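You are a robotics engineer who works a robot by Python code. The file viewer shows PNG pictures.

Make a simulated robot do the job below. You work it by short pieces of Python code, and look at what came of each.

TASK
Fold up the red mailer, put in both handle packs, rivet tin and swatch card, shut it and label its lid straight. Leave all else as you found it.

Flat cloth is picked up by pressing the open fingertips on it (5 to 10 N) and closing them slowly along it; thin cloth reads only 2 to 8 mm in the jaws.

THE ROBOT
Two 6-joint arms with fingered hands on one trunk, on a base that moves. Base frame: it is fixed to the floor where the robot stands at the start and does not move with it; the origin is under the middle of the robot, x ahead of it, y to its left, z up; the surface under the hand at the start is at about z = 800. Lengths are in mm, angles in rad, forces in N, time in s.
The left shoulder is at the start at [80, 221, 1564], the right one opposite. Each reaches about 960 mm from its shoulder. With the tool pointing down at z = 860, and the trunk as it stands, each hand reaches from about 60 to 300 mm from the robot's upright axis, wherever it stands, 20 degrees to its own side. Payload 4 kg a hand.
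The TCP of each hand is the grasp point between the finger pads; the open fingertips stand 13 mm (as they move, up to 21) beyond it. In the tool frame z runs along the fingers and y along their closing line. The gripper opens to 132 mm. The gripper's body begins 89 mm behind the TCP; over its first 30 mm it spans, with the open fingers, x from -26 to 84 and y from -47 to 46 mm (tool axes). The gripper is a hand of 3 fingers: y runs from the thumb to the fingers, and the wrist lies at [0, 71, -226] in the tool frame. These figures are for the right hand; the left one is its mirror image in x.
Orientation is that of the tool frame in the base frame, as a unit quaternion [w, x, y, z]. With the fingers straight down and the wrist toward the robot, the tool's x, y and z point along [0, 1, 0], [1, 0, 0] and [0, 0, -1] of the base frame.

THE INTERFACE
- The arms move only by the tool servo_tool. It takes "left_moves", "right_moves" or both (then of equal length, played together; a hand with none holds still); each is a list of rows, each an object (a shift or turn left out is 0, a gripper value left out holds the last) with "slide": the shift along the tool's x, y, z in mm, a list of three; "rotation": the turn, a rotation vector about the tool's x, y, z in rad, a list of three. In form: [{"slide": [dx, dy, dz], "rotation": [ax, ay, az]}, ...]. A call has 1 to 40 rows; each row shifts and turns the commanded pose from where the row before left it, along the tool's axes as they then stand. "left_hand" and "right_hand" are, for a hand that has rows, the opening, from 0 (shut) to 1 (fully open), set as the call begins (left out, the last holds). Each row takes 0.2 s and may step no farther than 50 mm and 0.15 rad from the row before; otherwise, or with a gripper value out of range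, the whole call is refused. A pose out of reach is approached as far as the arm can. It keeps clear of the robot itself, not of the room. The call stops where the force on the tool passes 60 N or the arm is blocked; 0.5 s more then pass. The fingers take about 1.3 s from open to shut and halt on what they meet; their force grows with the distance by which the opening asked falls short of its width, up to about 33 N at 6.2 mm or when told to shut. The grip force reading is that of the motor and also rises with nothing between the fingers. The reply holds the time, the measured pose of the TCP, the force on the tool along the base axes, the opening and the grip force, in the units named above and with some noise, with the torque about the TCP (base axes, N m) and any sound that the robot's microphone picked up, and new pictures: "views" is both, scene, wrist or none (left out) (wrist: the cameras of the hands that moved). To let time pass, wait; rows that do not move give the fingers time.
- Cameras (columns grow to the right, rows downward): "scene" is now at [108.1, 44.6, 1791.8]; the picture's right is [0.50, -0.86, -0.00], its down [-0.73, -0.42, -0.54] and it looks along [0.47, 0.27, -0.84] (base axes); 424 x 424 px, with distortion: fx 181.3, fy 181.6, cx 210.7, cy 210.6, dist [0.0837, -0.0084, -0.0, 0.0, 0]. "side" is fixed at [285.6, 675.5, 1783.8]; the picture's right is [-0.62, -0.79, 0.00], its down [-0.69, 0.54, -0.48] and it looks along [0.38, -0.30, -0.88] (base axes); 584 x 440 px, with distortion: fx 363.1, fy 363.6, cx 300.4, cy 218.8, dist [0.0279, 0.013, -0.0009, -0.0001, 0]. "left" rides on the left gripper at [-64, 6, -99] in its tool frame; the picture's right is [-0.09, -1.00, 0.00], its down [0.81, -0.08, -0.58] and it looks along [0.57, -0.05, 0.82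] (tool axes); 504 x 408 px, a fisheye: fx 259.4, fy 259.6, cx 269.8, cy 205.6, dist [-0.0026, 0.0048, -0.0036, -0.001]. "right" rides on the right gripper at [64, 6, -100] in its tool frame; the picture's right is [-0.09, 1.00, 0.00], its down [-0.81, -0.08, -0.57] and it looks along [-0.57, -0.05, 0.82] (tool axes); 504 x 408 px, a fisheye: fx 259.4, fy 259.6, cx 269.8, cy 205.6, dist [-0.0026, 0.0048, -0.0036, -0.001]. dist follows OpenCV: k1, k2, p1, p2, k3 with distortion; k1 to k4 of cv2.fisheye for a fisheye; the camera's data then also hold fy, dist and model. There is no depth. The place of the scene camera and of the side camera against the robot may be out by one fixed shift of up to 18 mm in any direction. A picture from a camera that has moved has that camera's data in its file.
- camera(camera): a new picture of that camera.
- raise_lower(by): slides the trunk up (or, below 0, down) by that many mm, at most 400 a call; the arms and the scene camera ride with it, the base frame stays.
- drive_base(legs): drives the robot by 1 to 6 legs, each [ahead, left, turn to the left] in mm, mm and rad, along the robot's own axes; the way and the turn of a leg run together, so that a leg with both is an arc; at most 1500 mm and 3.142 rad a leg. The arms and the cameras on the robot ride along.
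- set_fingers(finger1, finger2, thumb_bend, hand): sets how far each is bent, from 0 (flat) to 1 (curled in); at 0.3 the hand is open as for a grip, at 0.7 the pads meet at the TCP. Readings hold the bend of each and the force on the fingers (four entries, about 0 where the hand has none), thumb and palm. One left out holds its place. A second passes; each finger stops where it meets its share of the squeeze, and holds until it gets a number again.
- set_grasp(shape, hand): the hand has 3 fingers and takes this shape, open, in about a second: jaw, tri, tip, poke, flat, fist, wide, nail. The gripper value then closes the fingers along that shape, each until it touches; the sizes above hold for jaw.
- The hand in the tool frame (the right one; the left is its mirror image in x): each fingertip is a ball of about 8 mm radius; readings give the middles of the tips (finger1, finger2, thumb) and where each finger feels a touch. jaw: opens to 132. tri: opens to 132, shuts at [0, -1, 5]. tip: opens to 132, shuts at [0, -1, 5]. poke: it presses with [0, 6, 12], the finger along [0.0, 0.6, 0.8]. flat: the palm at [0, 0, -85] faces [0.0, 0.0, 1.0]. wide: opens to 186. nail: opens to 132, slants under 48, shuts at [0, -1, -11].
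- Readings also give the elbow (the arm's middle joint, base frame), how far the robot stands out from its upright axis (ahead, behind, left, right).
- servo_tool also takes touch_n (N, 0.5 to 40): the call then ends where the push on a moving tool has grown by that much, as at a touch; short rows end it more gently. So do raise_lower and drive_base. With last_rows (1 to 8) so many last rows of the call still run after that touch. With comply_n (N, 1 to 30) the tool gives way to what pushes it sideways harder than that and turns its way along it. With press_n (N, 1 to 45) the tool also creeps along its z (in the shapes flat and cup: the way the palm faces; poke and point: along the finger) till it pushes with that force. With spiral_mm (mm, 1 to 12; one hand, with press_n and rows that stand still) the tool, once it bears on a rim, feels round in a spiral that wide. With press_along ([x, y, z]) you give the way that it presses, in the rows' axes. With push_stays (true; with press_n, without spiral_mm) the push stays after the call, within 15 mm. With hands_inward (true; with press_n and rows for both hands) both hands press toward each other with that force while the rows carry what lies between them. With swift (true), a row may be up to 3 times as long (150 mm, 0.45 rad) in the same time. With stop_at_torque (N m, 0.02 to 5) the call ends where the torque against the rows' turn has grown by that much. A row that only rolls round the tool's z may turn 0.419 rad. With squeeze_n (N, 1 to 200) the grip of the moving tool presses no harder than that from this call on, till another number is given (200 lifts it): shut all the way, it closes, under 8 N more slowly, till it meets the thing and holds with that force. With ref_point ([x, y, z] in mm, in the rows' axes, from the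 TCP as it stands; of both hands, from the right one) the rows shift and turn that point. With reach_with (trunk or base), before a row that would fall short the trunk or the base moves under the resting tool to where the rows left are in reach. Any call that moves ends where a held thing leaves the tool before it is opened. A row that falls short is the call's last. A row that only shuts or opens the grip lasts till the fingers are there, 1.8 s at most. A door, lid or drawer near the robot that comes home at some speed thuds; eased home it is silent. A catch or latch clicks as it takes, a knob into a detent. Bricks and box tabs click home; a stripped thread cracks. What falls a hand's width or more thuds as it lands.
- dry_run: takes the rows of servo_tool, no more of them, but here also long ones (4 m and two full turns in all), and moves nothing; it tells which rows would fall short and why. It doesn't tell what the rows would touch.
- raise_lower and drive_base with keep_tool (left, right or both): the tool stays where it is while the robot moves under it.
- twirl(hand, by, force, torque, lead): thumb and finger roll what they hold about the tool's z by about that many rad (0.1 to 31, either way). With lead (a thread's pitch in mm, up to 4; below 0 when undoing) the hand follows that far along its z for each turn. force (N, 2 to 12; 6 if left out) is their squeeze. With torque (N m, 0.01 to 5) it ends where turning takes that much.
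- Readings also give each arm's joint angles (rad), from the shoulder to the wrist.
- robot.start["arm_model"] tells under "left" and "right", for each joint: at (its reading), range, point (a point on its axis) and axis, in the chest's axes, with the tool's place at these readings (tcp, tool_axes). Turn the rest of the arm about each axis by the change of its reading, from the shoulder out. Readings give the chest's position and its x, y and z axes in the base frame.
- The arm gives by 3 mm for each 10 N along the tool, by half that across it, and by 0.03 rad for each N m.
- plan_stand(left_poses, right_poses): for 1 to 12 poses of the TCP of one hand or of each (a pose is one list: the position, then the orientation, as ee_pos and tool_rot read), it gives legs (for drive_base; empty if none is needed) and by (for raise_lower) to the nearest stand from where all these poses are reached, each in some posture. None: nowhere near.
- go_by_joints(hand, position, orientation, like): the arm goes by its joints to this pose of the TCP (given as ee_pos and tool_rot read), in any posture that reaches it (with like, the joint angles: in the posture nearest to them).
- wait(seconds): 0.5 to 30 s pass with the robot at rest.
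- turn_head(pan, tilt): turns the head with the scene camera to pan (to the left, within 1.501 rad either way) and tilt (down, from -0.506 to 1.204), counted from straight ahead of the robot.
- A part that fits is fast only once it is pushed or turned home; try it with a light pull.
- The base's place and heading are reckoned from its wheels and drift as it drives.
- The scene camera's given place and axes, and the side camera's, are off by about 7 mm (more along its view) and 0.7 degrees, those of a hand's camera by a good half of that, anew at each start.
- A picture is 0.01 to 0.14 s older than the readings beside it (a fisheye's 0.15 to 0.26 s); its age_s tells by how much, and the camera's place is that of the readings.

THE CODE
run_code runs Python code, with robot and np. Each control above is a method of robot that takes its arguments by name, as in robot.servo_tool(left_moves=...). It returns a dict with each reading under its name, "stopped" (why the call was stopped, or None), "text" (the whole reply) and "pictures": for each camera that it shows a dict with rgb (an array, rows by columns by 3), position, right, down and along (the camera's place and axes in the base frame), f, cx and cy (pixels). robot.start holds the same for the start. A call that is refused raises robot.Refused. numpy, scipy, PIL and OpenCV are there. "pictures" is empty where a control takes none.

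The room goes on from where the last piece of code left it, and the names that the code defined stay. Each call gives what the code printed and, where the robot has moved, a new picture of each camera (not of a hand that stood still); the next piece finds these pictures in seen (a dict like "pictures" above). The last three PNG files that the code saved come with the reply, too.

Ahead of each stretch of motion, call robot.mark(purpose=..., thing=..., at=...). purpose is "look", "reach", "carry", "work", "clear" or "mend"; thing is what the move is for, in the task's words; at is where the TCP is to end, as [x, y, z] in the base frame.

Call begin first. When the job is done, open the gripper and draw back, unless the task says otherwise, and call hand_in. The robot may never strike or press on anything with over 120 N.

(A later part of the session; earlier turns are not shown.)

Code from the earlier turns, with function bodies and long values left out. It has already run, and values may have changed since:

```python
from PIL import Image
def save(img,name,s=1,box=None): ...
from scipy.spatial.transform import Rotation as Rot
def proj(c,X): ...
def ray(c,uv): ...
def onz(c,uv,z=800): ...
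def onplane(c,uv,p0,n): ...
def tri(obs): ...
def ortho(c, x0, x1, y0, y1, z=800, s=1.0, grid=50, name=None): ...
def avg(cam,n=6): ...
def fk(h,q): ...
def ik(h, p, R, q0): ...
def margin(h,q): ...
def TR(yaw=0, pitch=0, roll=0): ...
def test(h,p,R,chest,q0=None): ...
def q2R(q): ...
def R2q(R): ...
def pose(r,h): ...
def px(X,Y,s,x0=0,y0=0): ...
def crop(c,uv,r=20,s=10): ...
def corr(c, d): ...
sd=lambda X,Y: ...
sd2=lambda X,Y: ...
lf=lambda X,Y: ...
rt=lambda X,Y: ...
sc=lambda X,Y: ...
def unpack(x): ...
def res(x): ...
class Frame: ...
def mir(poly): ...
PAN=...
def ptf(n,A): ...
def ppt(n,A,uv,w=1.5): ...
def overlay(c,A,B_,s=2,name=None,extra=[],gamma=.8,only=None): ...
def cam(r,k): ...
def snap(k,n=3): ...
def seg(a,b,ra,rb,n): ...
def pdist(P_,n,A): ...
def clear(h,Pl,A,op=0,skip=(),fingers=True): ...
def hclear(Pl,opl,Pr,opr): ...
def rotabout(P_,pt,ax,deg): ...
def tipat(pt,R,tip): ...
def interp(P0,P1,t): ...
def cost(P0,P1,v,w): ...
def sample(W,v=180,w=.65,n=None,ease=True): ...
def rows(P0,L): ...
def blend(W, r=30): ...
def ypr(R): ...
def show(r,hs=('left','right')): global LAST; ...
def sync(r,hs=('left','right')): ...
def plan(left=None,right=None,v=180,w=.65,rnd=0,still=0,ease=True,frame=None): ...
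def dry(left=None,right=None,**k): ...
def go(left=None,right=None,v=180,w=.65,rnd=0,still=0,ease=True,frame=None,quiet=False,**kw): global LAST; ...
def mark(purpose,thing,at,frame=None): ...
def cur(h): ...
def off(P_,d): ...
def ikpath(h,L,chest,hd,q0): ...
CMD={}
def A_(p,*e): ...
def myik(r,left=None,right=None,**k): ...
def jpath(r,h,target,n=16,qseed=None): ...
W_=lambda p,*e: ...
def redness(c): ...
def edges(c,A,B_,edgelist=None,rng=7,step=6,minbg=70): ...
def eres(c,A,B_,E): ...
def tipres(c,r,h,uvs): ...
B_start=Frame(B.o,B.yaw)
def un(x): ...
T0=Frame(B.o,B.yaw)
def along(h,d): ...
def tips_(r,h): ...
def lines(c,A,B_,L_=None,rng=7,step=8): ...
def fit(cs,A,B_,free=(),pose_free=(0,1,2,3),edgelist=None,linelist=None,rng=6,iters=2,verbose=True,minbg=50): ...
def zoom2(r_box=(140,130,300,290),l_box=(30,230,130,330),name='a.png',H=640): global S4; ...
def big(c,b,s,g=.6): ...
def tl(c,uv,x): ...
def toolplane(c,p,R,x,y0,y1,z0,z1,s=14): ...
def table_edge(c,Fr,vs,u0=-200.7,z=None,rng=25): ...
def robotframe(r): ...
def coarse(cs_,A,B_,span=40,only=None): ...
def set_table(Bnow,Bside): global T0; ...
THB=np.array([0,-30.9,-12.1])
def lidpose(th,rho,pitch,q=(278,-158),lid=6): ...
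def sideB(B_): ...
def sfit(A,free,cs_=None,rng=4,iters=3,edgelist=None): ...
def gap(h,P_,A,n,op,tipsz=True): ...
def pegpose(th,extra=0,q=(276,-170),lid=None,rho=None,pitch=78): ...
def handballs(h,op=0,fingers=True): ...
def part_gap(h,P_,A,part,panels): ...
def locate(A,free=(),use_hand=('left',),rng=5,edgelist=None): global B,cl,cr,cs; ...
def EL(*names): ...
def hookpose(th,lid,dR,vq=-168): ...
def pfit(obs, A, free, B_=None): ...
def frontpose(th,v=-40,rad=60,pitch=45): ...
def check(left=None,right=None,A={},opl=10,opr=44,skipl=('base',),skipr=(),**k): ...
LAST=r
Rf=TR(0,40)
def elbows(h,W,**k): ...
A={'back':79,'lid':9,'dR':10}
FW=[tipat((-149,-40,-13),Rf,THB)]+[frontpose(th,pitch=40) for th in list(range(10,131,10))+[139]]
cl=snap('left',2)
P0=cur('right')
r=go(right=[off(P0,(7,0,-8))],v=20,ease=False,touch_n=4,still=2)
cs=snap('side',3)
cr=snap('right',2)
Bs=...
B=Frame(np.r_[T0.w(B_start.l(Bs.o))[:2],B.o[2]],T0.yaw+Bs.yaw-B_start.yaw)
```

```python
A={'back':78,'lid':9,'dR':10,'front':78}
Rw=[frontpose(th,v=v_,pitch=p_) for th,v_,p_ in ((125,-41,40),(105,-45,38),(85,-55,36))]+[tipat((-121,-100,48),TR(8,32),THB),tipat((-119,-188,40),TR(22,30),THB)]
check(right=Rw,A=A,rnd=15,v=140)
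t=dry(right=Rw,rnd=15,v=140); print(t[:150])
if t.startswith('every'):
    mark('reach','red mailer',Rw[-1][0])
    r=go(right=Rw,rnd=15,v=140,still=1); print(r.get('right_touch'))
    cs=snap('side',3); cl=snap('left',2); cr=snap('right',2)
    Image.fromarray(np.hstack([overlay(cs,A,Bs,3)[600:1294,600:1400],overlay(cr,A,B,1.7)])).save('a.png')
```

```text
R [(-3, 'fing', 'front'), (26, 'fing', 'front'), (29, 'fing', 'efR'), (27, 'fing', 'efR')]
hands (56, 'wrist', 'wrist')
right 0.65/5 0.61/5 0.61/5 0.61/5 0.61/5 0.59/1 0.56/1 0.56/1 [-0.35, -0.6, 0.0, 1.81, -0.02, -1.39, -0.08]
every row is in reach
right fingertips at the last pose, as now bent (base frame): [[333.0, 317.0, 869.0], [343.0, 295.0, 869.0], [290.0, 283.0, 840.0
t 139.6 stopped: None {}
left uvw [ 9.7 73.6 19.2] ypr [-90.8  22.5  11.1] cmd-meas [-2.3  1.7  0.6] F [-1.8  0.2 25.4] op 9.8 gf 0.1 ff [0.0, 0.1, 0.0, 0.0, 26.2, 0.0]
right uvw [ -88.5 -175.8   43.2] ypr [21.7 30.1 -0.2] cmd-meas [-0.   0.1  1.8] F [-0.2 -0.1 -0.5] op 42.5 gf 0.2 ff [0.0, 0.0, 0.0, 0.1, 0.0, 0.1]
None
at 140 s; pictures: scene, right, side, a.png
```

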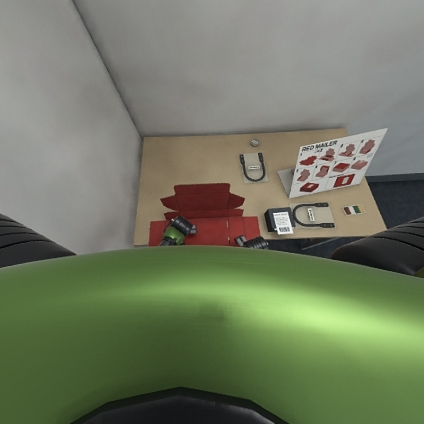

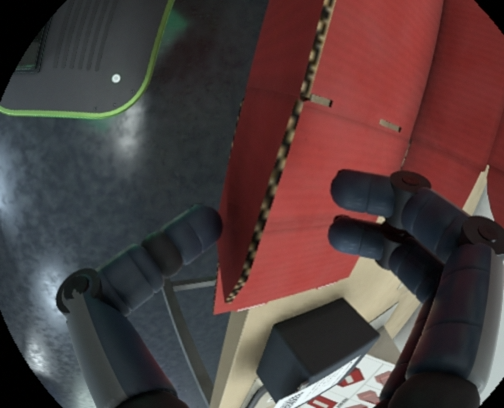

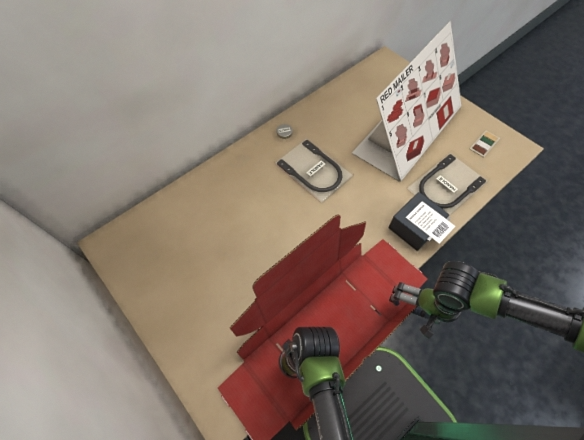

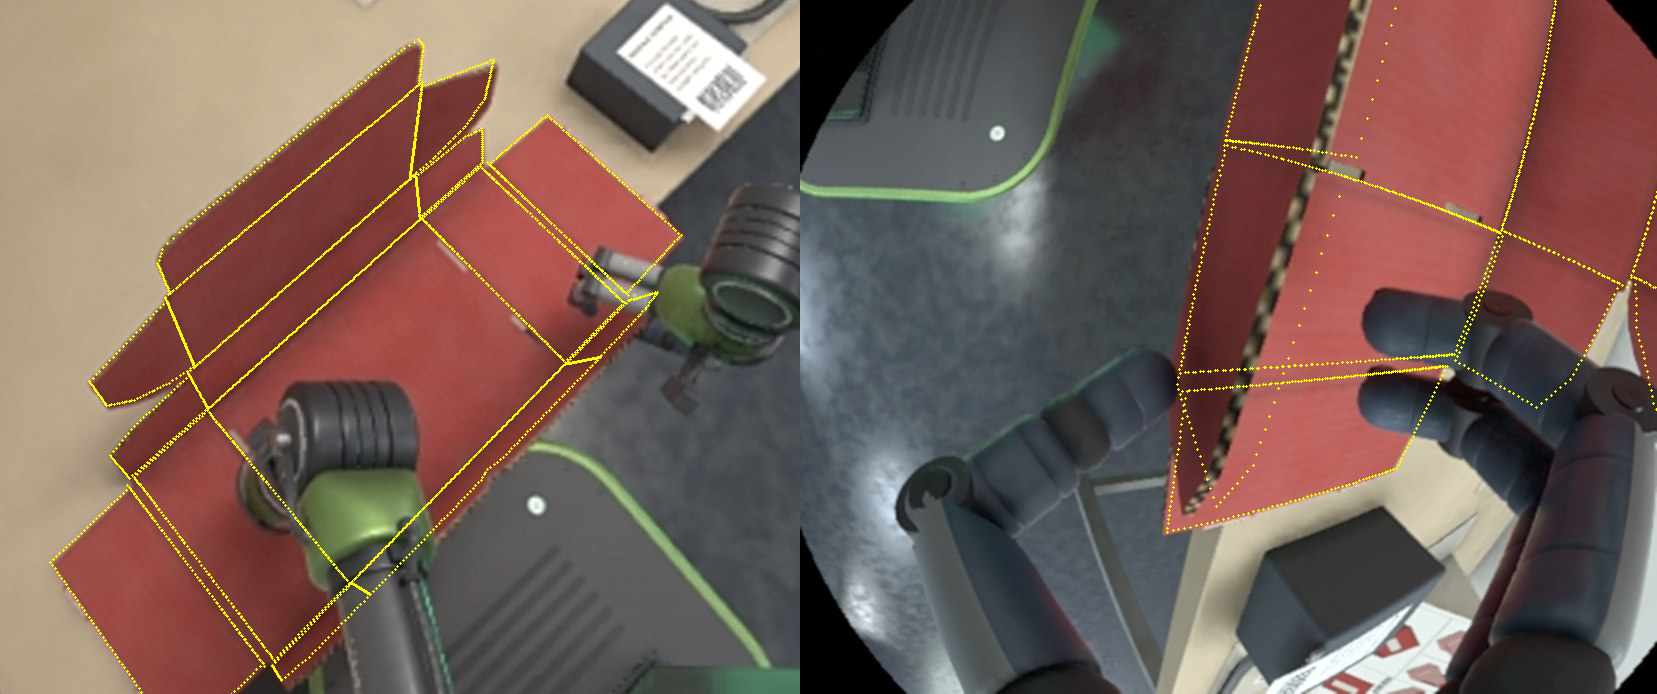

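```python
A=pfit([(cr,B,'front',(-167.5,-129),(305,98)),(cr,B,'efR',(-151,-213.5),(228,301))],A,('front',))
def earpose(e,fw):
    A2=dict(A,front=fw,efR=e)
    return tipat(ppt('efR',A2,(-90-34,-129-62),-8),TR(np.interp(e,[0,90,140],[22,62,82]),np.interp(e,[0,90],[30,36])),THB),A2
sch=list(zip((0,20,40,60,80,100,120,140),(76,82,82,79,75,71,67,65)))
for e,fw in sch:
    P_,A2=earpose(e,fw); print(e,P_[0],clear('right',P_,A2,44),hclear(cur('left'),10,P_,44))
W=[earpose(*s)[0] for s in sch]; myik(r,right=W,v=90); t=dry(right=W,v=90); print(t[:150])
if t.startswith('every'):
    mark('work','red mailer',W[-1][0])
    r=go(right=W,v=90,still=3); print(r.get('right_touch'),B.R.T@np.array(r['right_mean force']))
    cs=snap('side',3); cl=snap('left',2); cr=snap('right',2)
    Image.fromarray(np.hstack([overlay(cs,A2,Bs,3)[600:1294,600:1400],overlay(cr,A2,B,1.7)])).save('a.png')
```

```text
{'back': 78, 'lid': 9, 'dR': 10, 'front': 73.6} [  0.7 -12.3   6.1  -3.6]
0 [ -77.  -178.7   37.2] [(16, 'fing', 'efR'), (40, 'fing', 'outR')] (195, 'fing', 'fing')
20 [ -54.5 -173.7   42.6] [(18, 'fing', 'efR'), (30, 'fing', 'outR')] (185, 'fing', 'fing')
40 [ -37.5 -161.8   46.2] [(19, 'fing', 'efR'), (30, 'fing', 'outR')] (171, 'fing', 'fing')
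60 [ -27.1 -143.9   51.5] [(19, 'fing', 'efR'), (34, 'fing', 'outR')] (153, 'fing', 'fing')
80 [ -24.1 -121.9   57.7] [(18, 'fing', 'efR'), (39, 'fing', 'outR')] (132, 'fing', 'fing')
100 [-28.7 -98.3  62.4] [(16, 'fing', 'efR'), (43, 'fing', 'outR')] (112, 'fing', 'fing')
120 [-40.6 -75.4  64. ] [(14, 'fing', 'efR'), (42, 'fing', 'front')] (95, 'fing', 'fing')
140 [-57.2 -55.8  60.6] [(11, 'fing', 'efR'), (34, 'fing', 'front')] (79, 'fing', 'fing')
right 0.58/1 0.61/1 0.62/5 0.62/5 0.62/5 0.62/5 0.62/5 0.62/5 0.62/5 0.61/5 0.62/5 0.62/5 [-0.55, -0.39, 0.0, 1.73, -0.06, -1.38, -0.93]
every row is in reach
right fingertips at the last pose, as now bent (base frame): [[334.0, 437.0, 886.0], [358.0, 435.0, 886.0], [342.0, 386.0, 853.0
t 142.6 stopped: None {}
left uvw [10.  71.9 21.4] ypr [-90.8  22.5  11. ] cmd-meas [-2.6  3.5 -1.6] F [-1.7 -0.7 26. ] op 10.0 gf 0.1 ff [0.1, 0.1, 0.0, 0.0, 25.3, 0.0]
right uvw [-55.7 -55.7  59.8] ypr [82.1 35.7 -0.6] cmd-meas [-1.5 -0.1  0.8] F [-0.1 -1.1  0.6] op 41.5 gf 0.1 ff [0.0, 0.1, 0.0, 0.0, 0.6, 0.1]
[None, None, [4.7, -29.9, -1.0]] [ 0.1 -0.5  0.1]
at 143 s; pictures: scene, right, side, a.png
```

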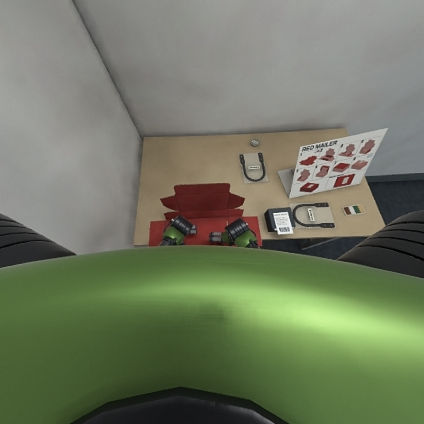

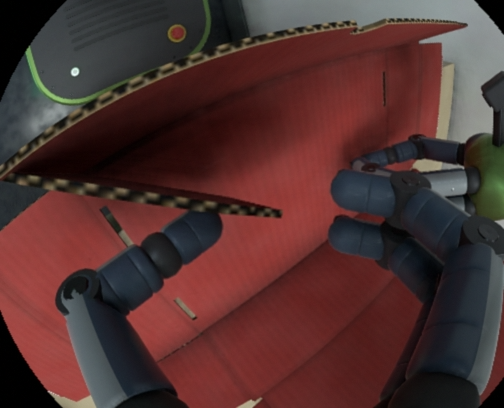

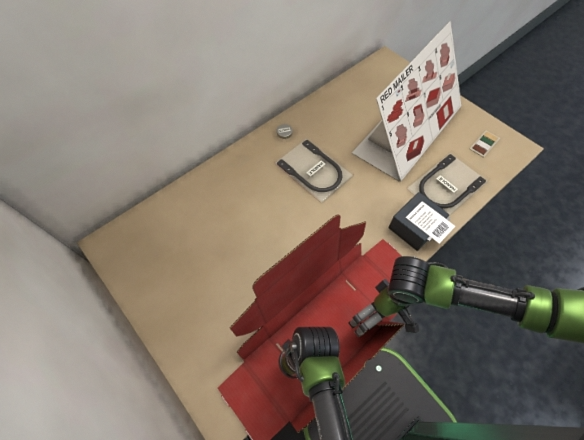

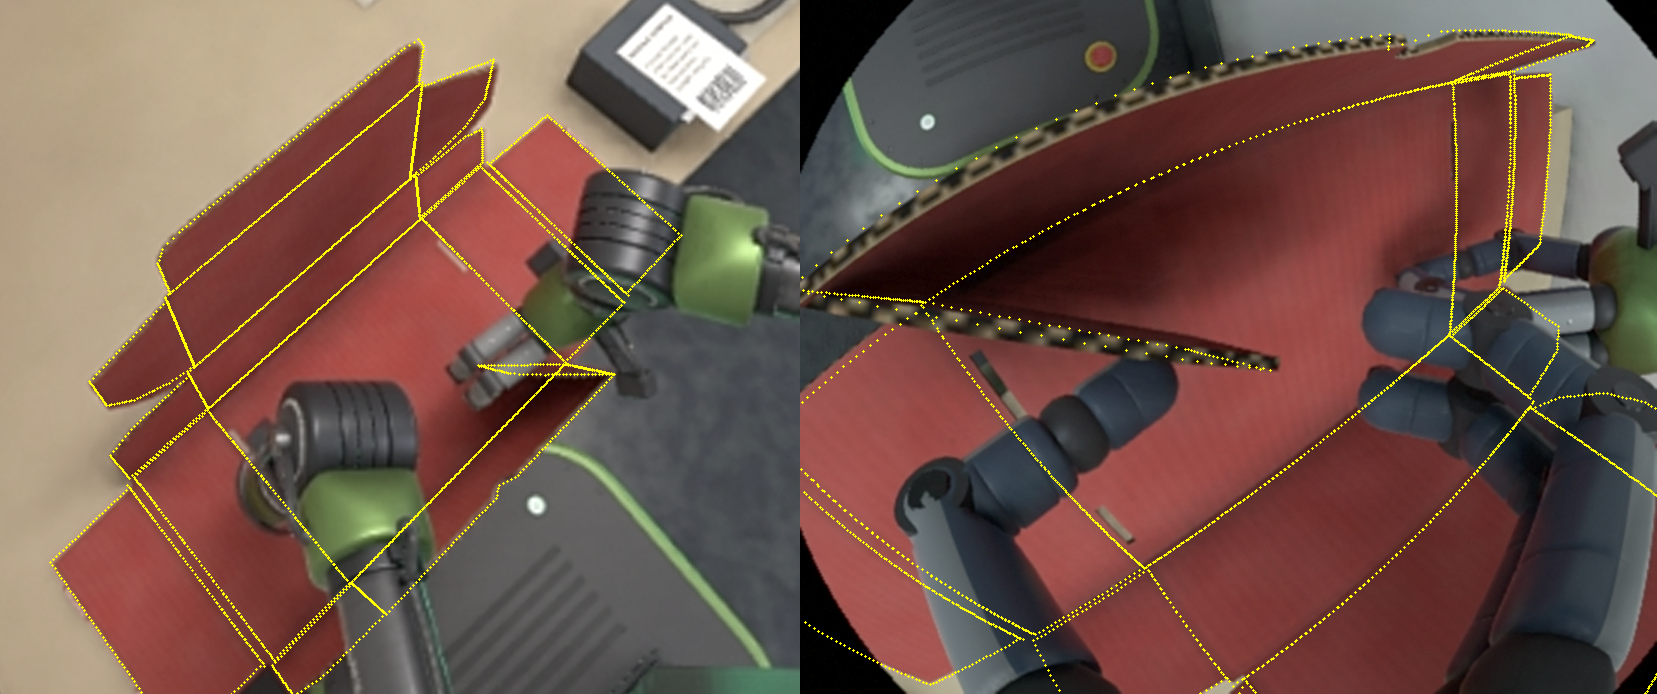

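```python
def earpose(e,fw):
    A2=dict(A,front=fw,efR=e)
    return tipat(ppt('efR',A2,(-90-34,-129-62),-8),TR(np.interp(e,[0,90,140,165],[22,62,82,100]),np.interp(e,[0,90],[30,36])),THB),A2
sch=[(150,64),(162,63)]
for e,fw in sch:
    P_,A2=earpose(e,fw); print(e,P_[0],clear('right',P_,A2,44),hclear(cur('left'),10,P_,44))
W=[earpose(*s)[0] for s in sch]
r=go(right=W,v=60,w=.4,still=3); print(r.get('right_touch'),B.R.T@np.array(r['right_mean force']))
cs=snap('side',3); cl=snap('left',2); cr=snap('right',2)
Image.fromarray(np.hstack([overlay(cs,A2,Bs,3)[600:1294,600:1400],overlay(cr,A2,B,1.7)])).save('a.png')
```

```text
150 [-69.2 -47.9  57.6] [(10, 'fing', 'efR'), (29, 'fing', 'front')] (75, 'fing', 'fing')
162 [-84.7 -41.2  53. ] [(8, 'fing', 'efR'), (21, 'fing', 'front')] (78, 'fing', 'fing')
t 145.1 stopped: None {}
left uvw [10.  71.8 21.6] ypr [-90.8  22.5  11. ] cmd-meas [-2.6  3.6 -1.8] F [-2.4 -1.2 26.3] op 9.9 gf 0.0 ff [0.1, 0.0, 0.1, 0.0, 25.8, 0.1]
right uvw [-84.8 -42.3  51.5] ypr [97.8 35.8 -0.3] cmd-meas [0.2 1.1 1.5] F [ 0.6 -0.3 -0.3] op 42.8 gf 0.0 ff [0.0, 0.0, 0.1, 0.0, 0.5, 0.0]
[None, None, [5.4, -32.2, -0.4]] [ 0.4 -0.2  0.3]
at 145 s; pictures: scene, right, side, a.png
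```

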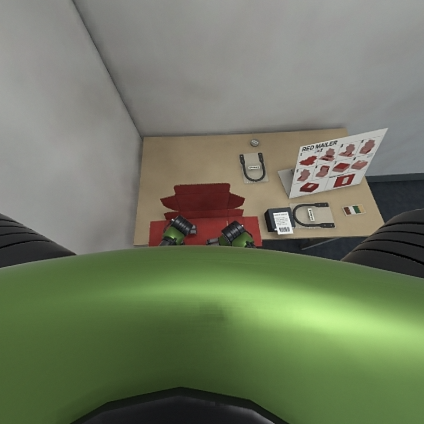

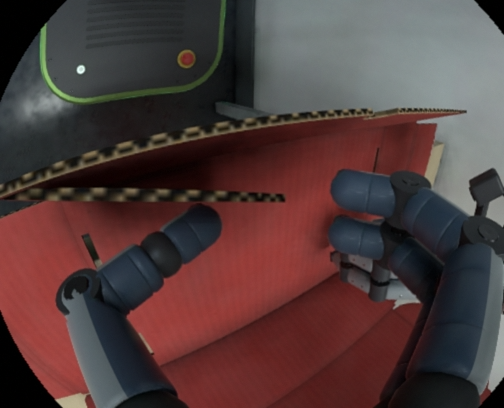

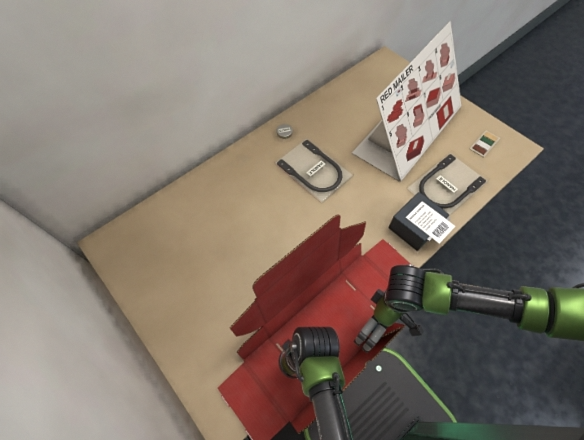

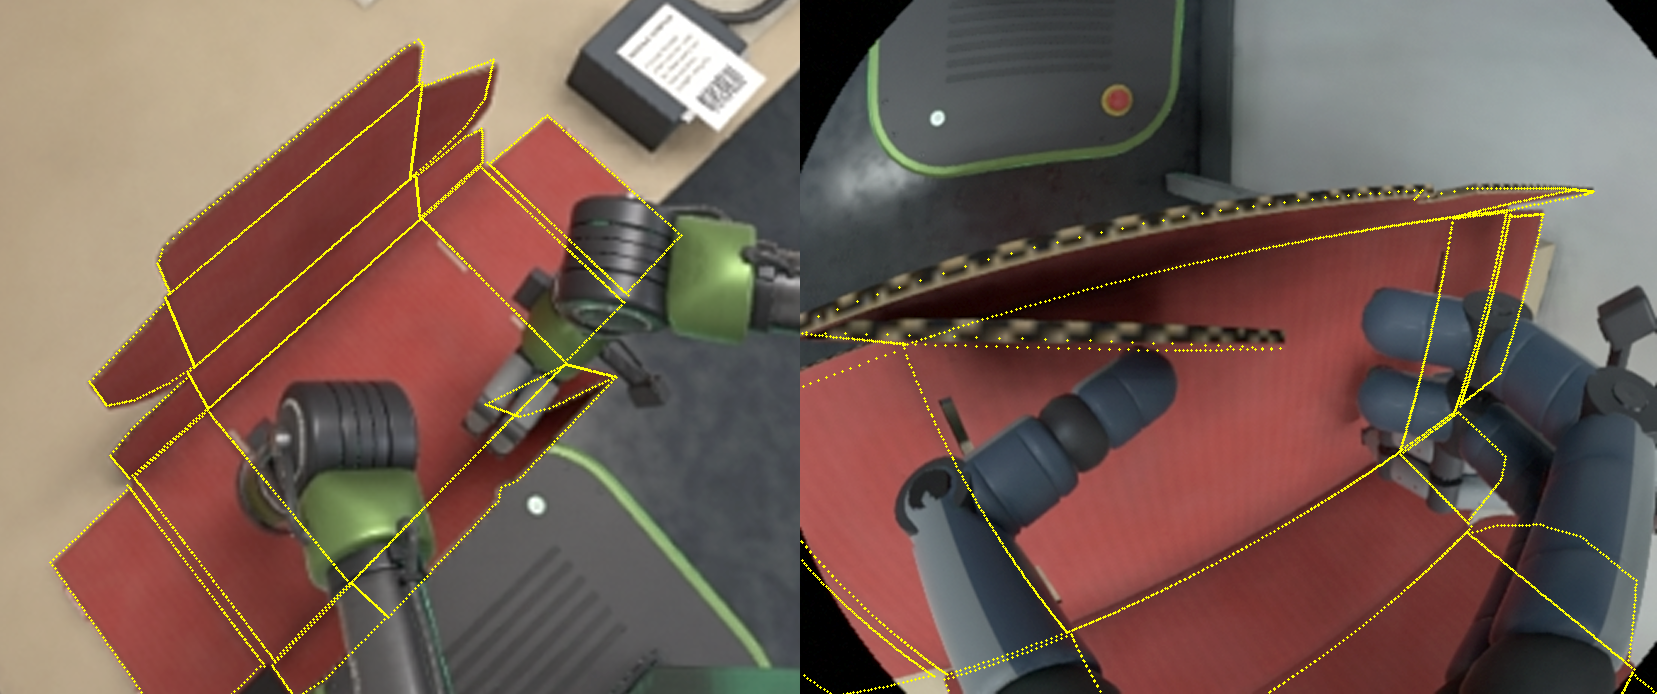

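```python
A={'back':78,'lid':9,'dR':10,'front':73,'efR':90}
REF=np.array([0,0,-11.])
def bearpose(e,bw,side='R',extra=0.3):
    g=-1 if side=='R' else 1; h='right' if side=='R' else 'left'; n='eb'+side
    A2=dict(A,back=bw); A2[n]=e
    R=Rot.from_rotvec(np.array([0,-1,0])*np.radians(np.interp(e,[0,60,160],[2,8,12]))).as_matrix()@TR(-90*g,np.interp(e,[0,90],[46,42]))
    for back in np.arange(50,0,-.5):
        P_=tipat(ppt(n,A2,(90+np.interp(e,[0,90],[30,20]),g*(129+60)),1.5-back),R,REF)
        if gap(h,P_,A2,n,6)<extra: break
    return P_,A2
sch=list(zip((0,20,40,60,80,100,120,140,160),(80,85,85,83,80,77,75,73,72)))
for e,bw in sch:
    P_,A2=bearpose(e,bw); print(e,P_[0],clear('right',P_,A2,6,skip=('ebR',)),hclear(cur('left'),10,P_,6))
P0_=bearpose(0,78,extra=8)[0]
Rw=[earpose(140,66)[0],earpose(115,69)[0],tipat((18,-130,52),TR(80,38),THB),tipat((45,-232,56),TR(90,45),REF),tipat((128,-240,55),TR(90,46),REF),P0_]
check(right=Rw,A=A,opr=6,rnd=15,v=150); print(dry(right=Rw+[bearpose(*s)[0] for s in sch],rnd=15,v=150)[:150])
```

```text
0 [ 128.5 -181.1   17.6] [(22, 'fing', 'dR'), (32, 'fing', 'outR')] (237, 'fing', 'fing')
20 [ 102.9 -188.7   20.6] [(14, 'fing', 'inR'), (14, 'fing', 'strR')] (234, 'fing', 'fing')
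40 [  80.2 -188.8   20.2] [(7, 'fing', 'inR'), (9, 'fing', 'strR')] (227, 'fing', 'fing')
60 [  58.3 -179.2   21.1] [(8, 'fing', 'inR'), (8, 'fing', 'strR')] (212, 'fing', 'fing')
80 [  41.2 -158.1   23.7] [(12, 'fing', 'outR'), (12, 'fing', 'strR')] (189, 'fing', 'fing')
100 [  34.7 -132.4   27.1] [(15, 'fing', 'outR'), (18, 'fing', 'strR')] (163, 'fing', 'fing')
120 [  36.3 -109.8   28.9] [(17, 'fing', 'outR'), (22, 'fing', 'base')] (140, 'fing', 'fing')
140 [ 45.5 -88.9  28.5] [(8, 'cam', 'efR'), (17, 'fing', 'base')] (120, 'fing', 'fing')
160 [ 61.4 -71.8  24.4] [(-7, 'cam', 'efR'), (12, 'fing', 'base')] (104, 'fing', 'fing')
R [(-8, 'fing', 'efR'), (-11, 'fing', 'efR'), (18, 'fing', 'efR'), (40, 'fing', 'efR'), (33, 'body', 'disp'), (13, 'body', 'disp'), (10, 'fing', 'ebR'), (8, 'fing', 'ebR')]
hands (85, 'fing', 'fing')
right 0.65/5 0.64/5 0.62/5 0.62/5 0.62/5 0.62/5 0.64/5 0.66/5 0.67/5 0.67/5 0.68/5 0.68/5 0.70/5 0.76/5 0.84/5 0.88/5 [0.1, 0.16, 0.0, 0.98, 0.12, -1.13, -1.78]
every row is in reach
right fingertips at the last pose, as now bent (base frame): [[446.0, 423.0, 849.0], [469.0, 424.0, 854.0], [468.0, 378.0, 814.0
at 145 s; pictures: scene, side
```

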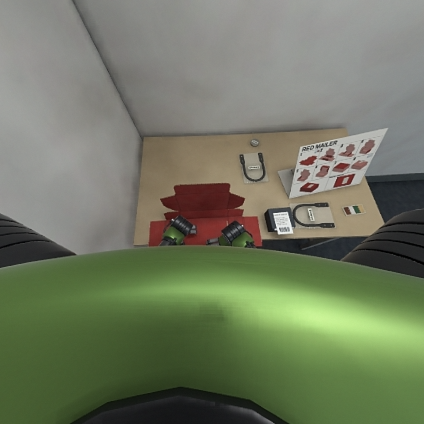

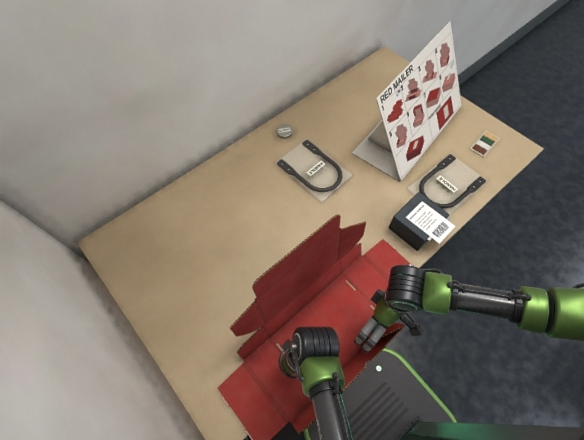

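```python
def bearpose(e,bw,side='R',extra=0.3):
    g=-1 if side=='R' else 1; h='right' if side=='R' else 'left'; n='eb'+side
    A2=dict(A,back=bw); A2[n]=e
    R=Rot.from_rotvec(np.array([0,-1,0])*np.radians(np.interp(e,[0,60,110,160],[2,7,6,1]))).as_matrix()@TR(-90*g,np.interp(e,[0,90,160],[45,41,39]))
    for back in np.arange(50,0,-.5):
        P_=tipat(ppt(n,A2,(90+np.interp(e,[0,60,110,160],[33,29,24,28]),g*(129+60)),1.5-back),R,REF)
        if gap(h,P_,A2,n,6)<extra: break
    return P_,A2
for e,bw in sch:
    P_,A2=bearpose(e,bw); print(e,clear('right',P_,A2,6,skip=('ebR',)))
P0_=bearpose(0,78,extra=8)[0]
mark('clear','red mailer',Rw[2][0])
r=go(right=Rw[:3],rnd=15,v=130,quiet=True)
mark('reach','red mailer',P0_[0])
r=go(right=Rw[3:5]+[P0_],rnd=15,v=150,right_hand=6/132); print(r.get('right_touch'))
cs=snap('side',3); cl=snap('left',2); cr=snap('right',2)
Image.fromarray(np.hstack([overlay(cs,A,Bs,3)[600:1294,600:1400],overlay(cr,A,B,1.7)])).save('a.png')
```

```text
0 [(19, 'fing', 'dR'), (33, 'fing', 'outR')]
20 [(17, 'fing', 'dR'), (17, 'fing', 'inR')]
40 [(12, 'fing', 'inR'), (14, 'fing', 'strR')]
60 [(15, 'fing', 'inR'), (15, 'fing', 'outR')]
80 [(18, 'fing', 'outR'), (19, 'fing', 'inR')]
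100 [(21, 'fing', 'outR'), (24, 'fing', 'strR')]
120 [(23, 'fing', 'outR'), (27, 'fing', 'base')]
140 [(20, 'cam', 'efR'), (24, 'fing', 'base')]
160 [(19, 'cam', 'efR'), (21, 'neck', 'dR')]
t 149.6 stopped: None {}
left uvw [10.1 71.8 21.6] ypr [-90.9  22.5  10.9] cmd-meas [-2.7  3.6 -1.8] F [-3.1 -0.9 26.6] op 9.9 gf 0.1 ff [0.0, 0.1, 0.0, 0.0, 26.5, 0.0]
right uvw [ 139.3 -181.    18.3] ypr [92.  44.7 -2.9] cmd-meas [-0.6 -0.2 -1.1] F [-0.7  0.7  0.7] op 5.1 gf 0.0 ff [0.1, 0.1, 0.0, 0.1, 0.0, 0.0]
None
at 150 s; pictures: scene, right, side, a.png
```

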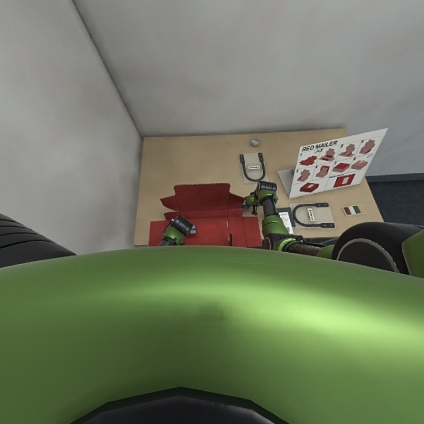

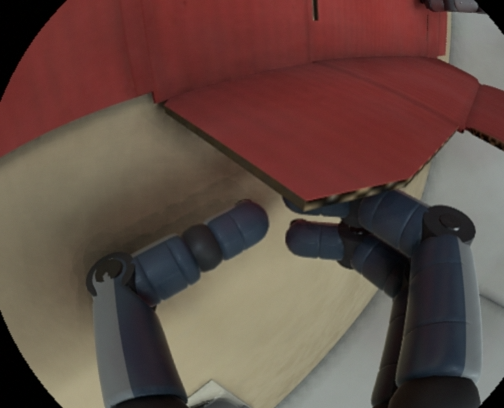

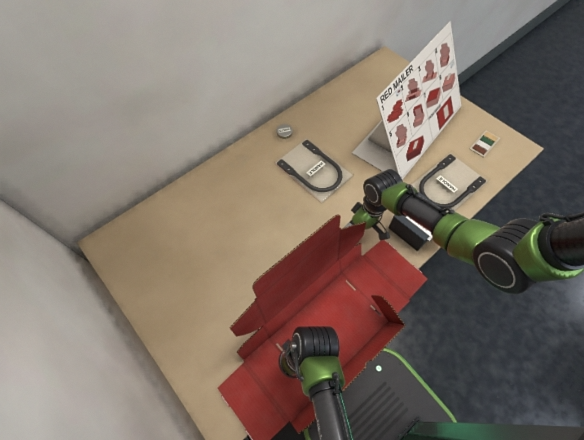

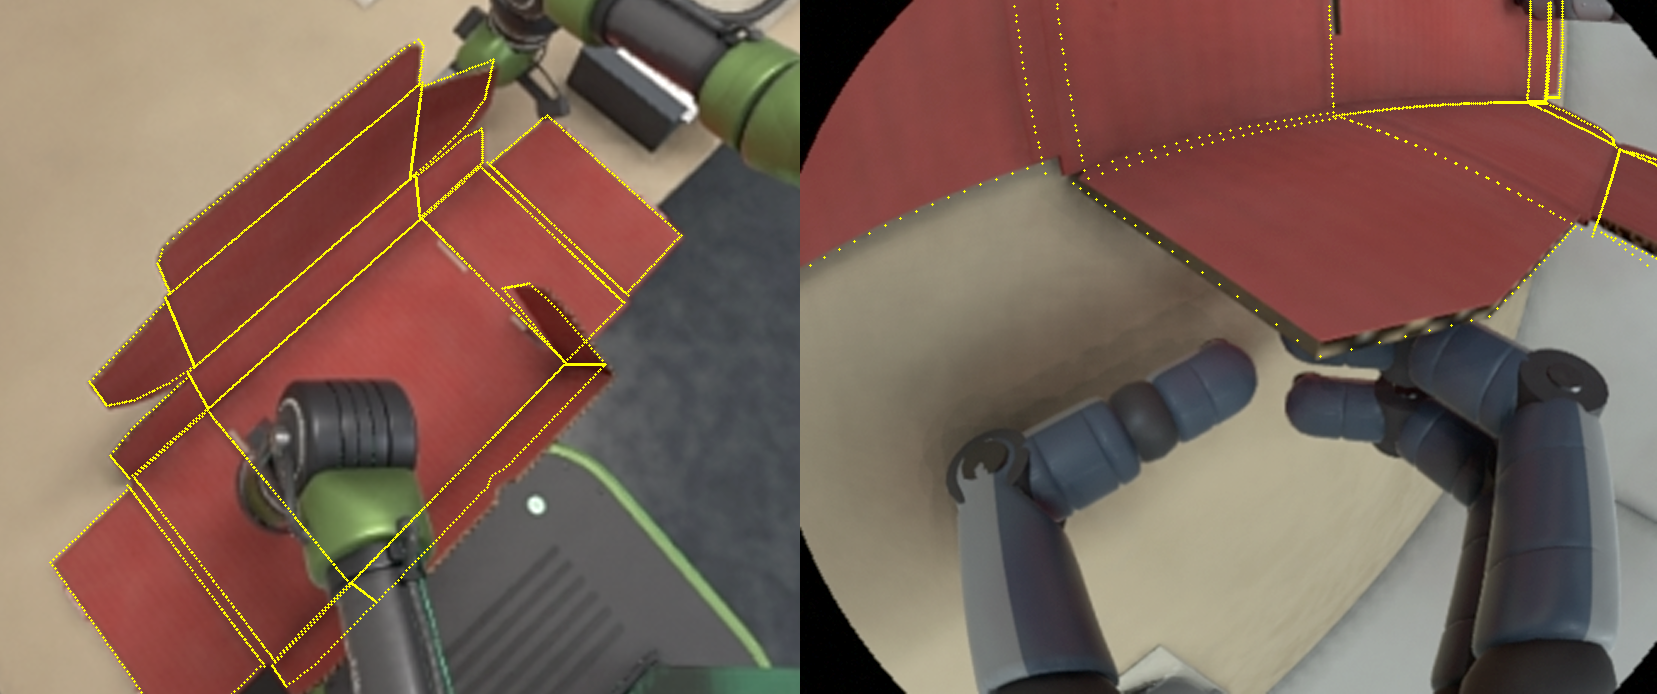

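```python
A={'back':78,'lid':9,'dR':10,'front':65,'efR':90}
W=[bearpose(*s)[0] for s in sch]; A2=bearpose(*sch[-1])[1]
mark('work','red mailer',W[-1][0])
r=go(right=W,v=90,still=3); print(r.get('right_touch'),B.R.T@np.array(r['right_mean force']))
cs=snap('side',3); cl=snap('left',2); cr=snap('right',2)
Image.fromarray(np.hstack([overlay(cl,A2,B,1.7),overlay(cr,A2,B,1.7)])).save('a.png')
```

```text
t 153.7 stopped: None {}
left uvw [10.1 75.9 17. ] ypr [-90.8  22.1  11. ] cmd-meas [-2.7 -0.5  2.8] F [ 0.3  9.7 22.2] op 10.0 gf 0.0 ff [0.0, 0.0, 0.0, 0.1, 22.3, 0.1]
right uvw [ 62.2 -77.7  33.2] ypr [92.1 40.9 -2.6] cmd-meas [-2.1  4.6 -1. ] F [  1.6 -12.2   3.7] op 5.7 gf 0.0 ff [9.2, 0.0, 0.0, 0.1, 0.0, 0.0]
[[17.7, 34.6, -14.7], None, None] [  1.4 -14.5   2.6]
at 154 s; pictures: scene, right, side, a.png
```

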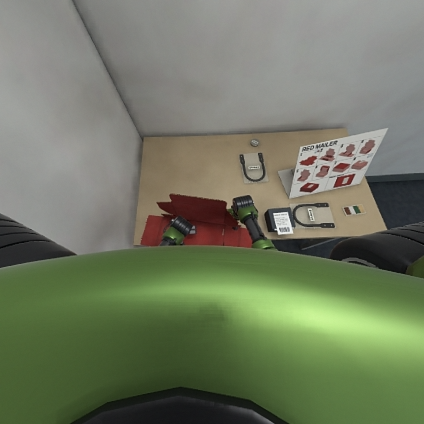

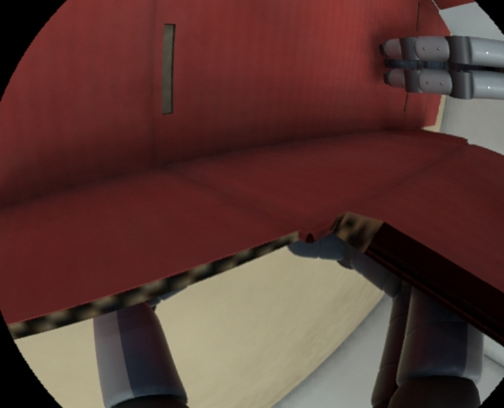

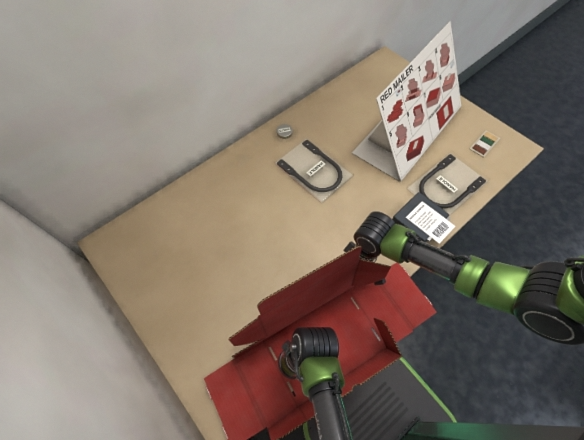

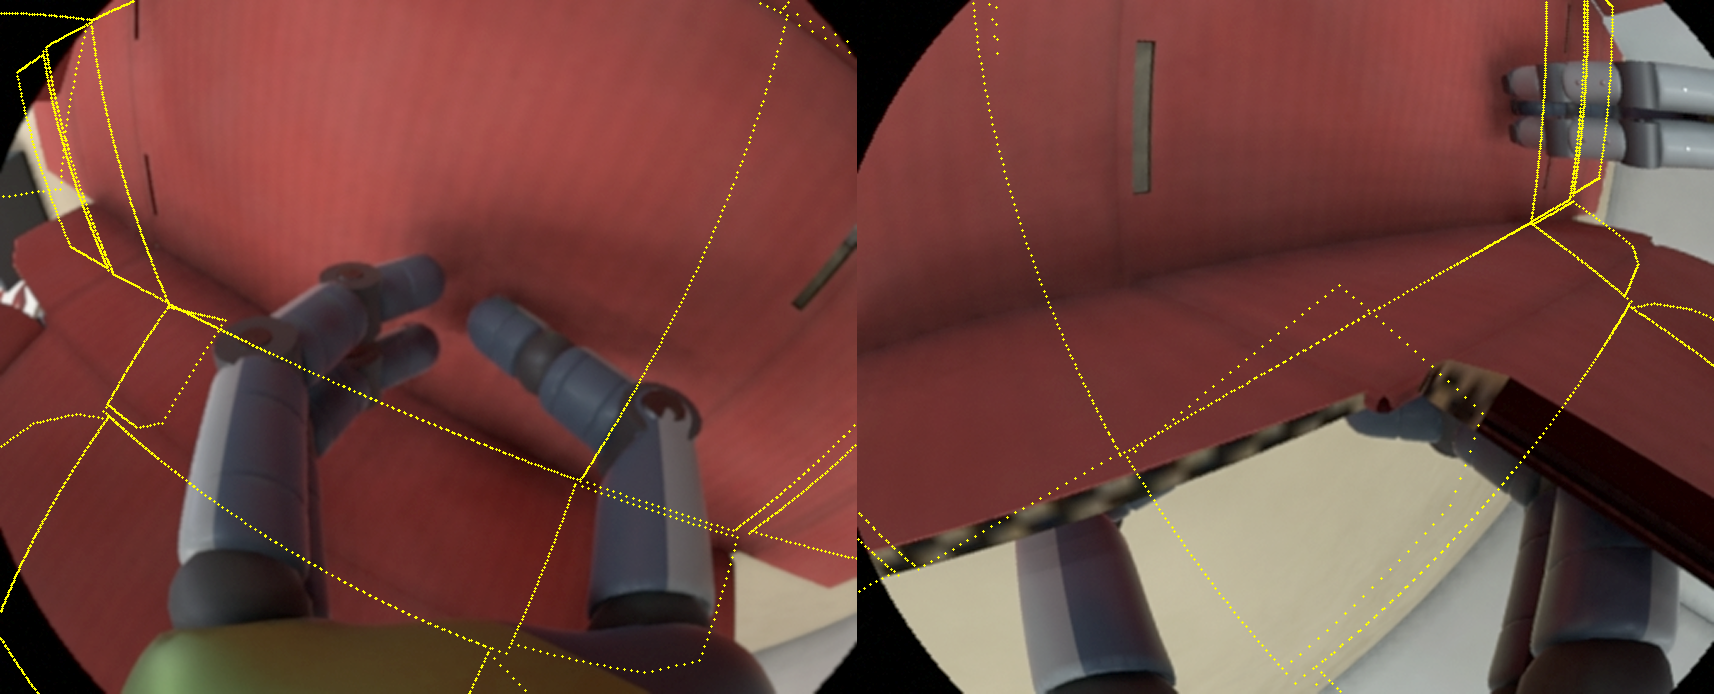

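```python
Ag={'back':110,'lid':9,'dR':10,'front':65,'efR':90}
Bs=coarse([cs],Ag,Frame(sideB(B).w((-15,5,0)),sideB(B).yaw-11),span=15)
_,Bs=fit([cs],Ag,Bs,pose_free=(0,1,3),rng=4,iters=3,linelist=[],edgelist=EL('inR','inL'),minbg=30)
Bn=Frame(np.r_[T0.w(B_start.l(Bs.o))[:2],B.o[2]],T0.yaw+Bs.yaw-B_start.yaw); print(T0.l(Bn.o),Bn.yaw-T0.yaw)
Ag,_=fit([cs],Ag,Bs,free=('back','lid'),pose_free=(),rng=8,iters=4,linelist=[],edgelist=EL('tuck','dL','ebL'))
print(Bn.inv(pose(r,'right'))[0],Bn.l(pose(r,'right')[0]+pose(r,'right')[1]@np.array(r['right_touch'][0])))
Image.fromarray(np.hstack([overlay(cs,Ag,Bs,4.5)[950:1980,850:2050]])).save('a.png'); save(cs['rgb'],'b.png',9,(310,215,450,345))
```

```text
fit [(44, 0.13)] d [-30.5   8.6   0. ] dyaw 2.88 {}
[-174.8   30.8    0.7] -11.45571389556775
fit [(8, 0.68)] d [0. 0. 0.] dyaw 0.00 {'back': 107.0, 'lid': 11.2}
[103.1 -93.   33.2] [ 81.2 -80.7  66.3]
at 154 s; pictures: a.png, b.png
```

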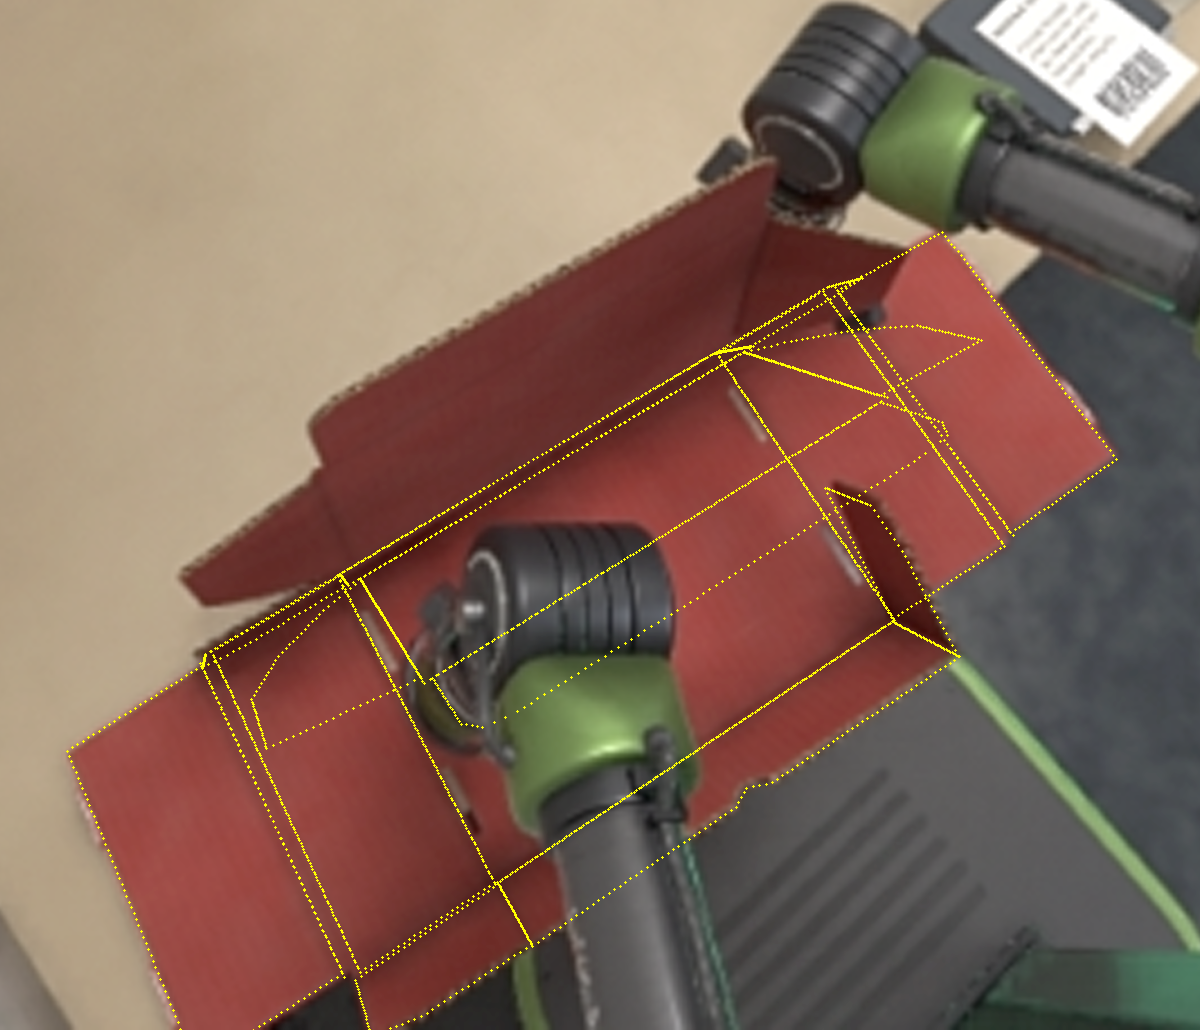

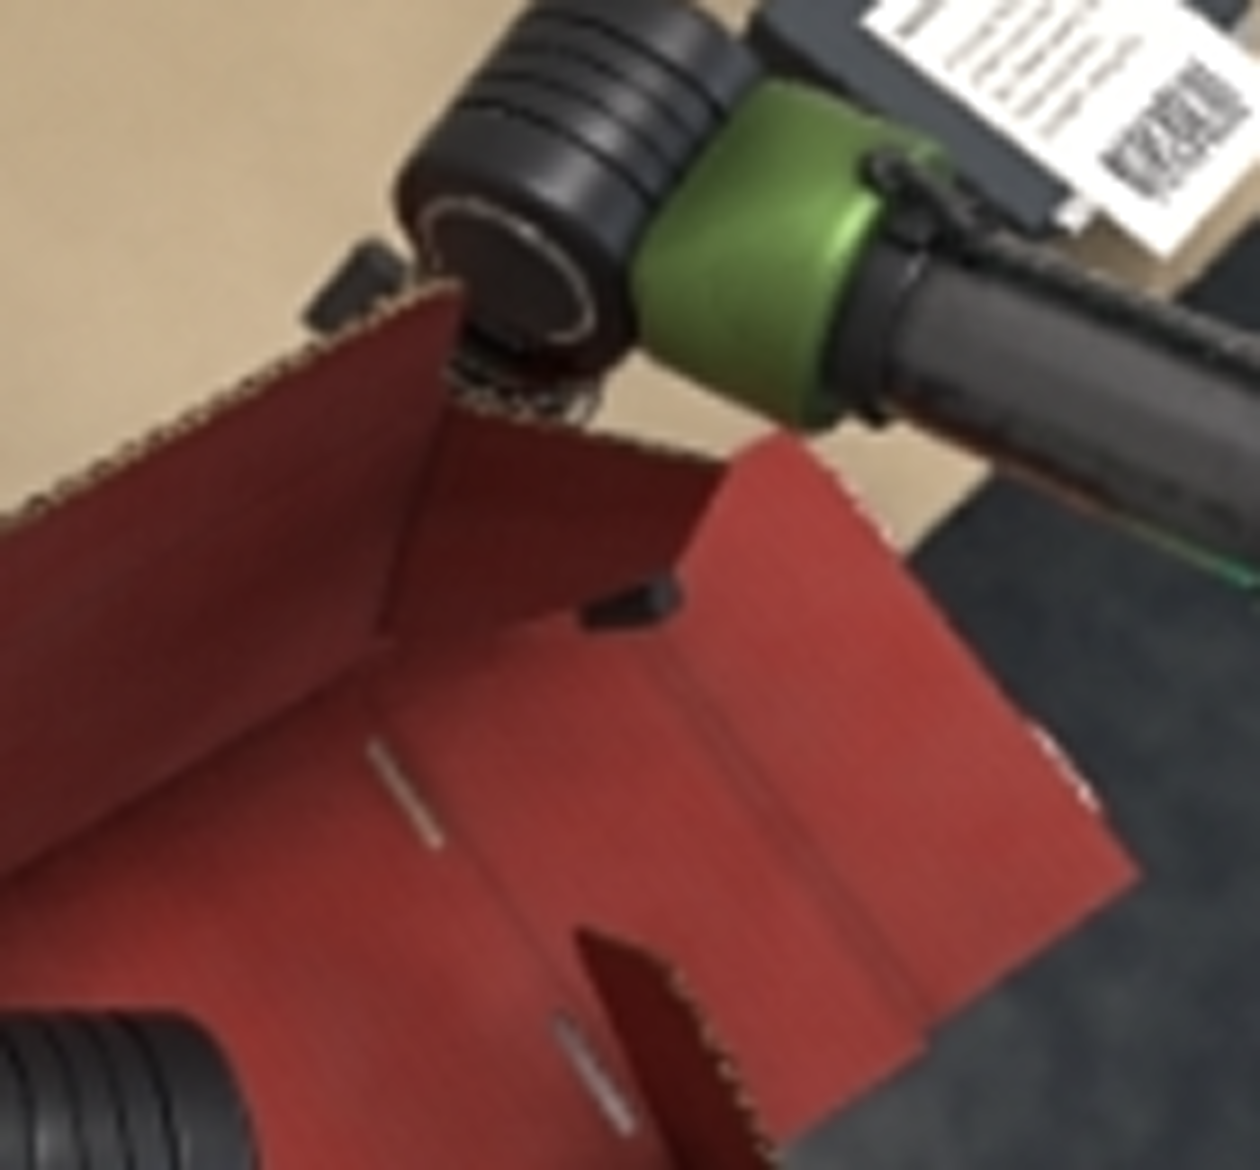

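```python
print(PAN.keys())
print(B.o,B.yaw,Bn.o,Bn.yaw,T0.o,T0.yaw)
c=robot.camera(camera='side')
print(c['text'][:3000])
```

```text
dict_keys(['base', 'front', 'back', 'lid', 'tuck', 'efL', 'ebL', 'outL', 'strL', 'inL', 'dL', 'efR', 'ebR', 'outR', 'strR', 'inR', 'dR'])
[398.6 478.1 802.6] 3.301274661346387 [376.5 511.  802.6] -8.330594891249852 [552.8 489.8 801.9] 3.1251190043178987
taken
at 154 s; pictures: none, as the robot has not moved
```

```python
print(c.keys()); 
for k,v in c['pictures'].items(): print(k, v['rgb'].shape)
from PIL import Image
cs=snap('side'); cr=snap('right'); cl=snap('left')
Image.fromarray(cs['rgb'].astype(np.uint8)).resize((1168,880),Image.LANCZOS).save('s.png')
Image.fromarray(cr['rgb'].astype(np.uint8)).resize((1008,816),Image.LANCZOS).save('r.png')
Image.fromarray(cl['rgb'].astype(np.uint8)).resize((1008,816),Image.LANCZOS).save('l.png')
print(LAST['text'] if isinstance(LAST,dict) else LAST)
print(go.__doc__, check.__doc__, clear.__doc__, gap.__doc__)
```

```text
dict_keys(['stopped', 'text', 'taken', 'pictures'])
side (440, 584, 3)
time_s: 153.7
left_ee_pos: [404.3, 554.4, 819.6]
left_tool_rot: [0.189, 0.976, 0.04, 0.098]
left_ft_force: [-0.3, 9.7, 22.2]
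left_mean force: [0.26, 8.31, 19.3]
left_still pressing with: 26
left_torque: [0.26, 0.08, -0.07]
left_grip_width: 10.0
left_grip_force: 0.0
left_shape: jaw
left_bend: [0.67, 0.67, 0.67]
left_finger forces: [0.0, 0.0, 0.0, 0.1, 22.3, 0.1]
left_fingertips: [[-12.6, 13.6, 4.9], [12.2, 12.9, 4.9], [0.5, -11.3, 2.9]]
left_touch: [-, -, [-5.5, -10.8, 12.8]]
left_joint angles: [-0.475, -0.323, 0.0, 1.569, -0.365, -1.293, -0.845]
left_elbow: [83.6, 713.4, 1195.5]
right_ee_pos: [465.1, 404.1, 835.8]
right_tool_rot: [0.005, -0.036, 0.936, 0.35]
right_ft_force: [2.3, -12.1, 3.7]
right_mean force: [2.27, -14.43, 2.6]
right_torque: [1.32, -0.24, 0.26]
right_grip_width: 5.7
right_grip_force: 0.0
right_shape: nail
right_bend: [0.72, 0.73, 0.56]
right_finger forces: [9.2, 0.0, 0.0, 0.1, 0.0, 0.0]
right_fingertips: [[12.2, 13.3, -9.7], [-11.6, 11.3, -11.5], [0.3, -12.0, -11.7]]
right_touch: [[17.7, 34.6, -14.7], -, -]
right_joint angles: [-0.246, -0.105, 0.0, 1.381, 0.01, -1.237, -1.389]
right_elbow: [157.5, 231.1, 1185.1]
right joints allow a turn about the tool's z of: [4.712, -1.222]
trunk travel left (down, up): [-817.0, 23.0]
robot x, y, heading: [73.9, 451.8, 0.004]
stands out: [436.0, 290.0, 329.0, 309.0]
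chest position: [77.0, 453.0, 1564.0]
chest axes: [[1.0, 0.0012, 0.0001], [-0.0012, 1.0, 0.0009], [-0.0001, -0.0009, 1.0]]
head pan, tilt: [0.0, 1.201]
None None None None
at 154 s; pictures: s.png, r.png, l.png
```

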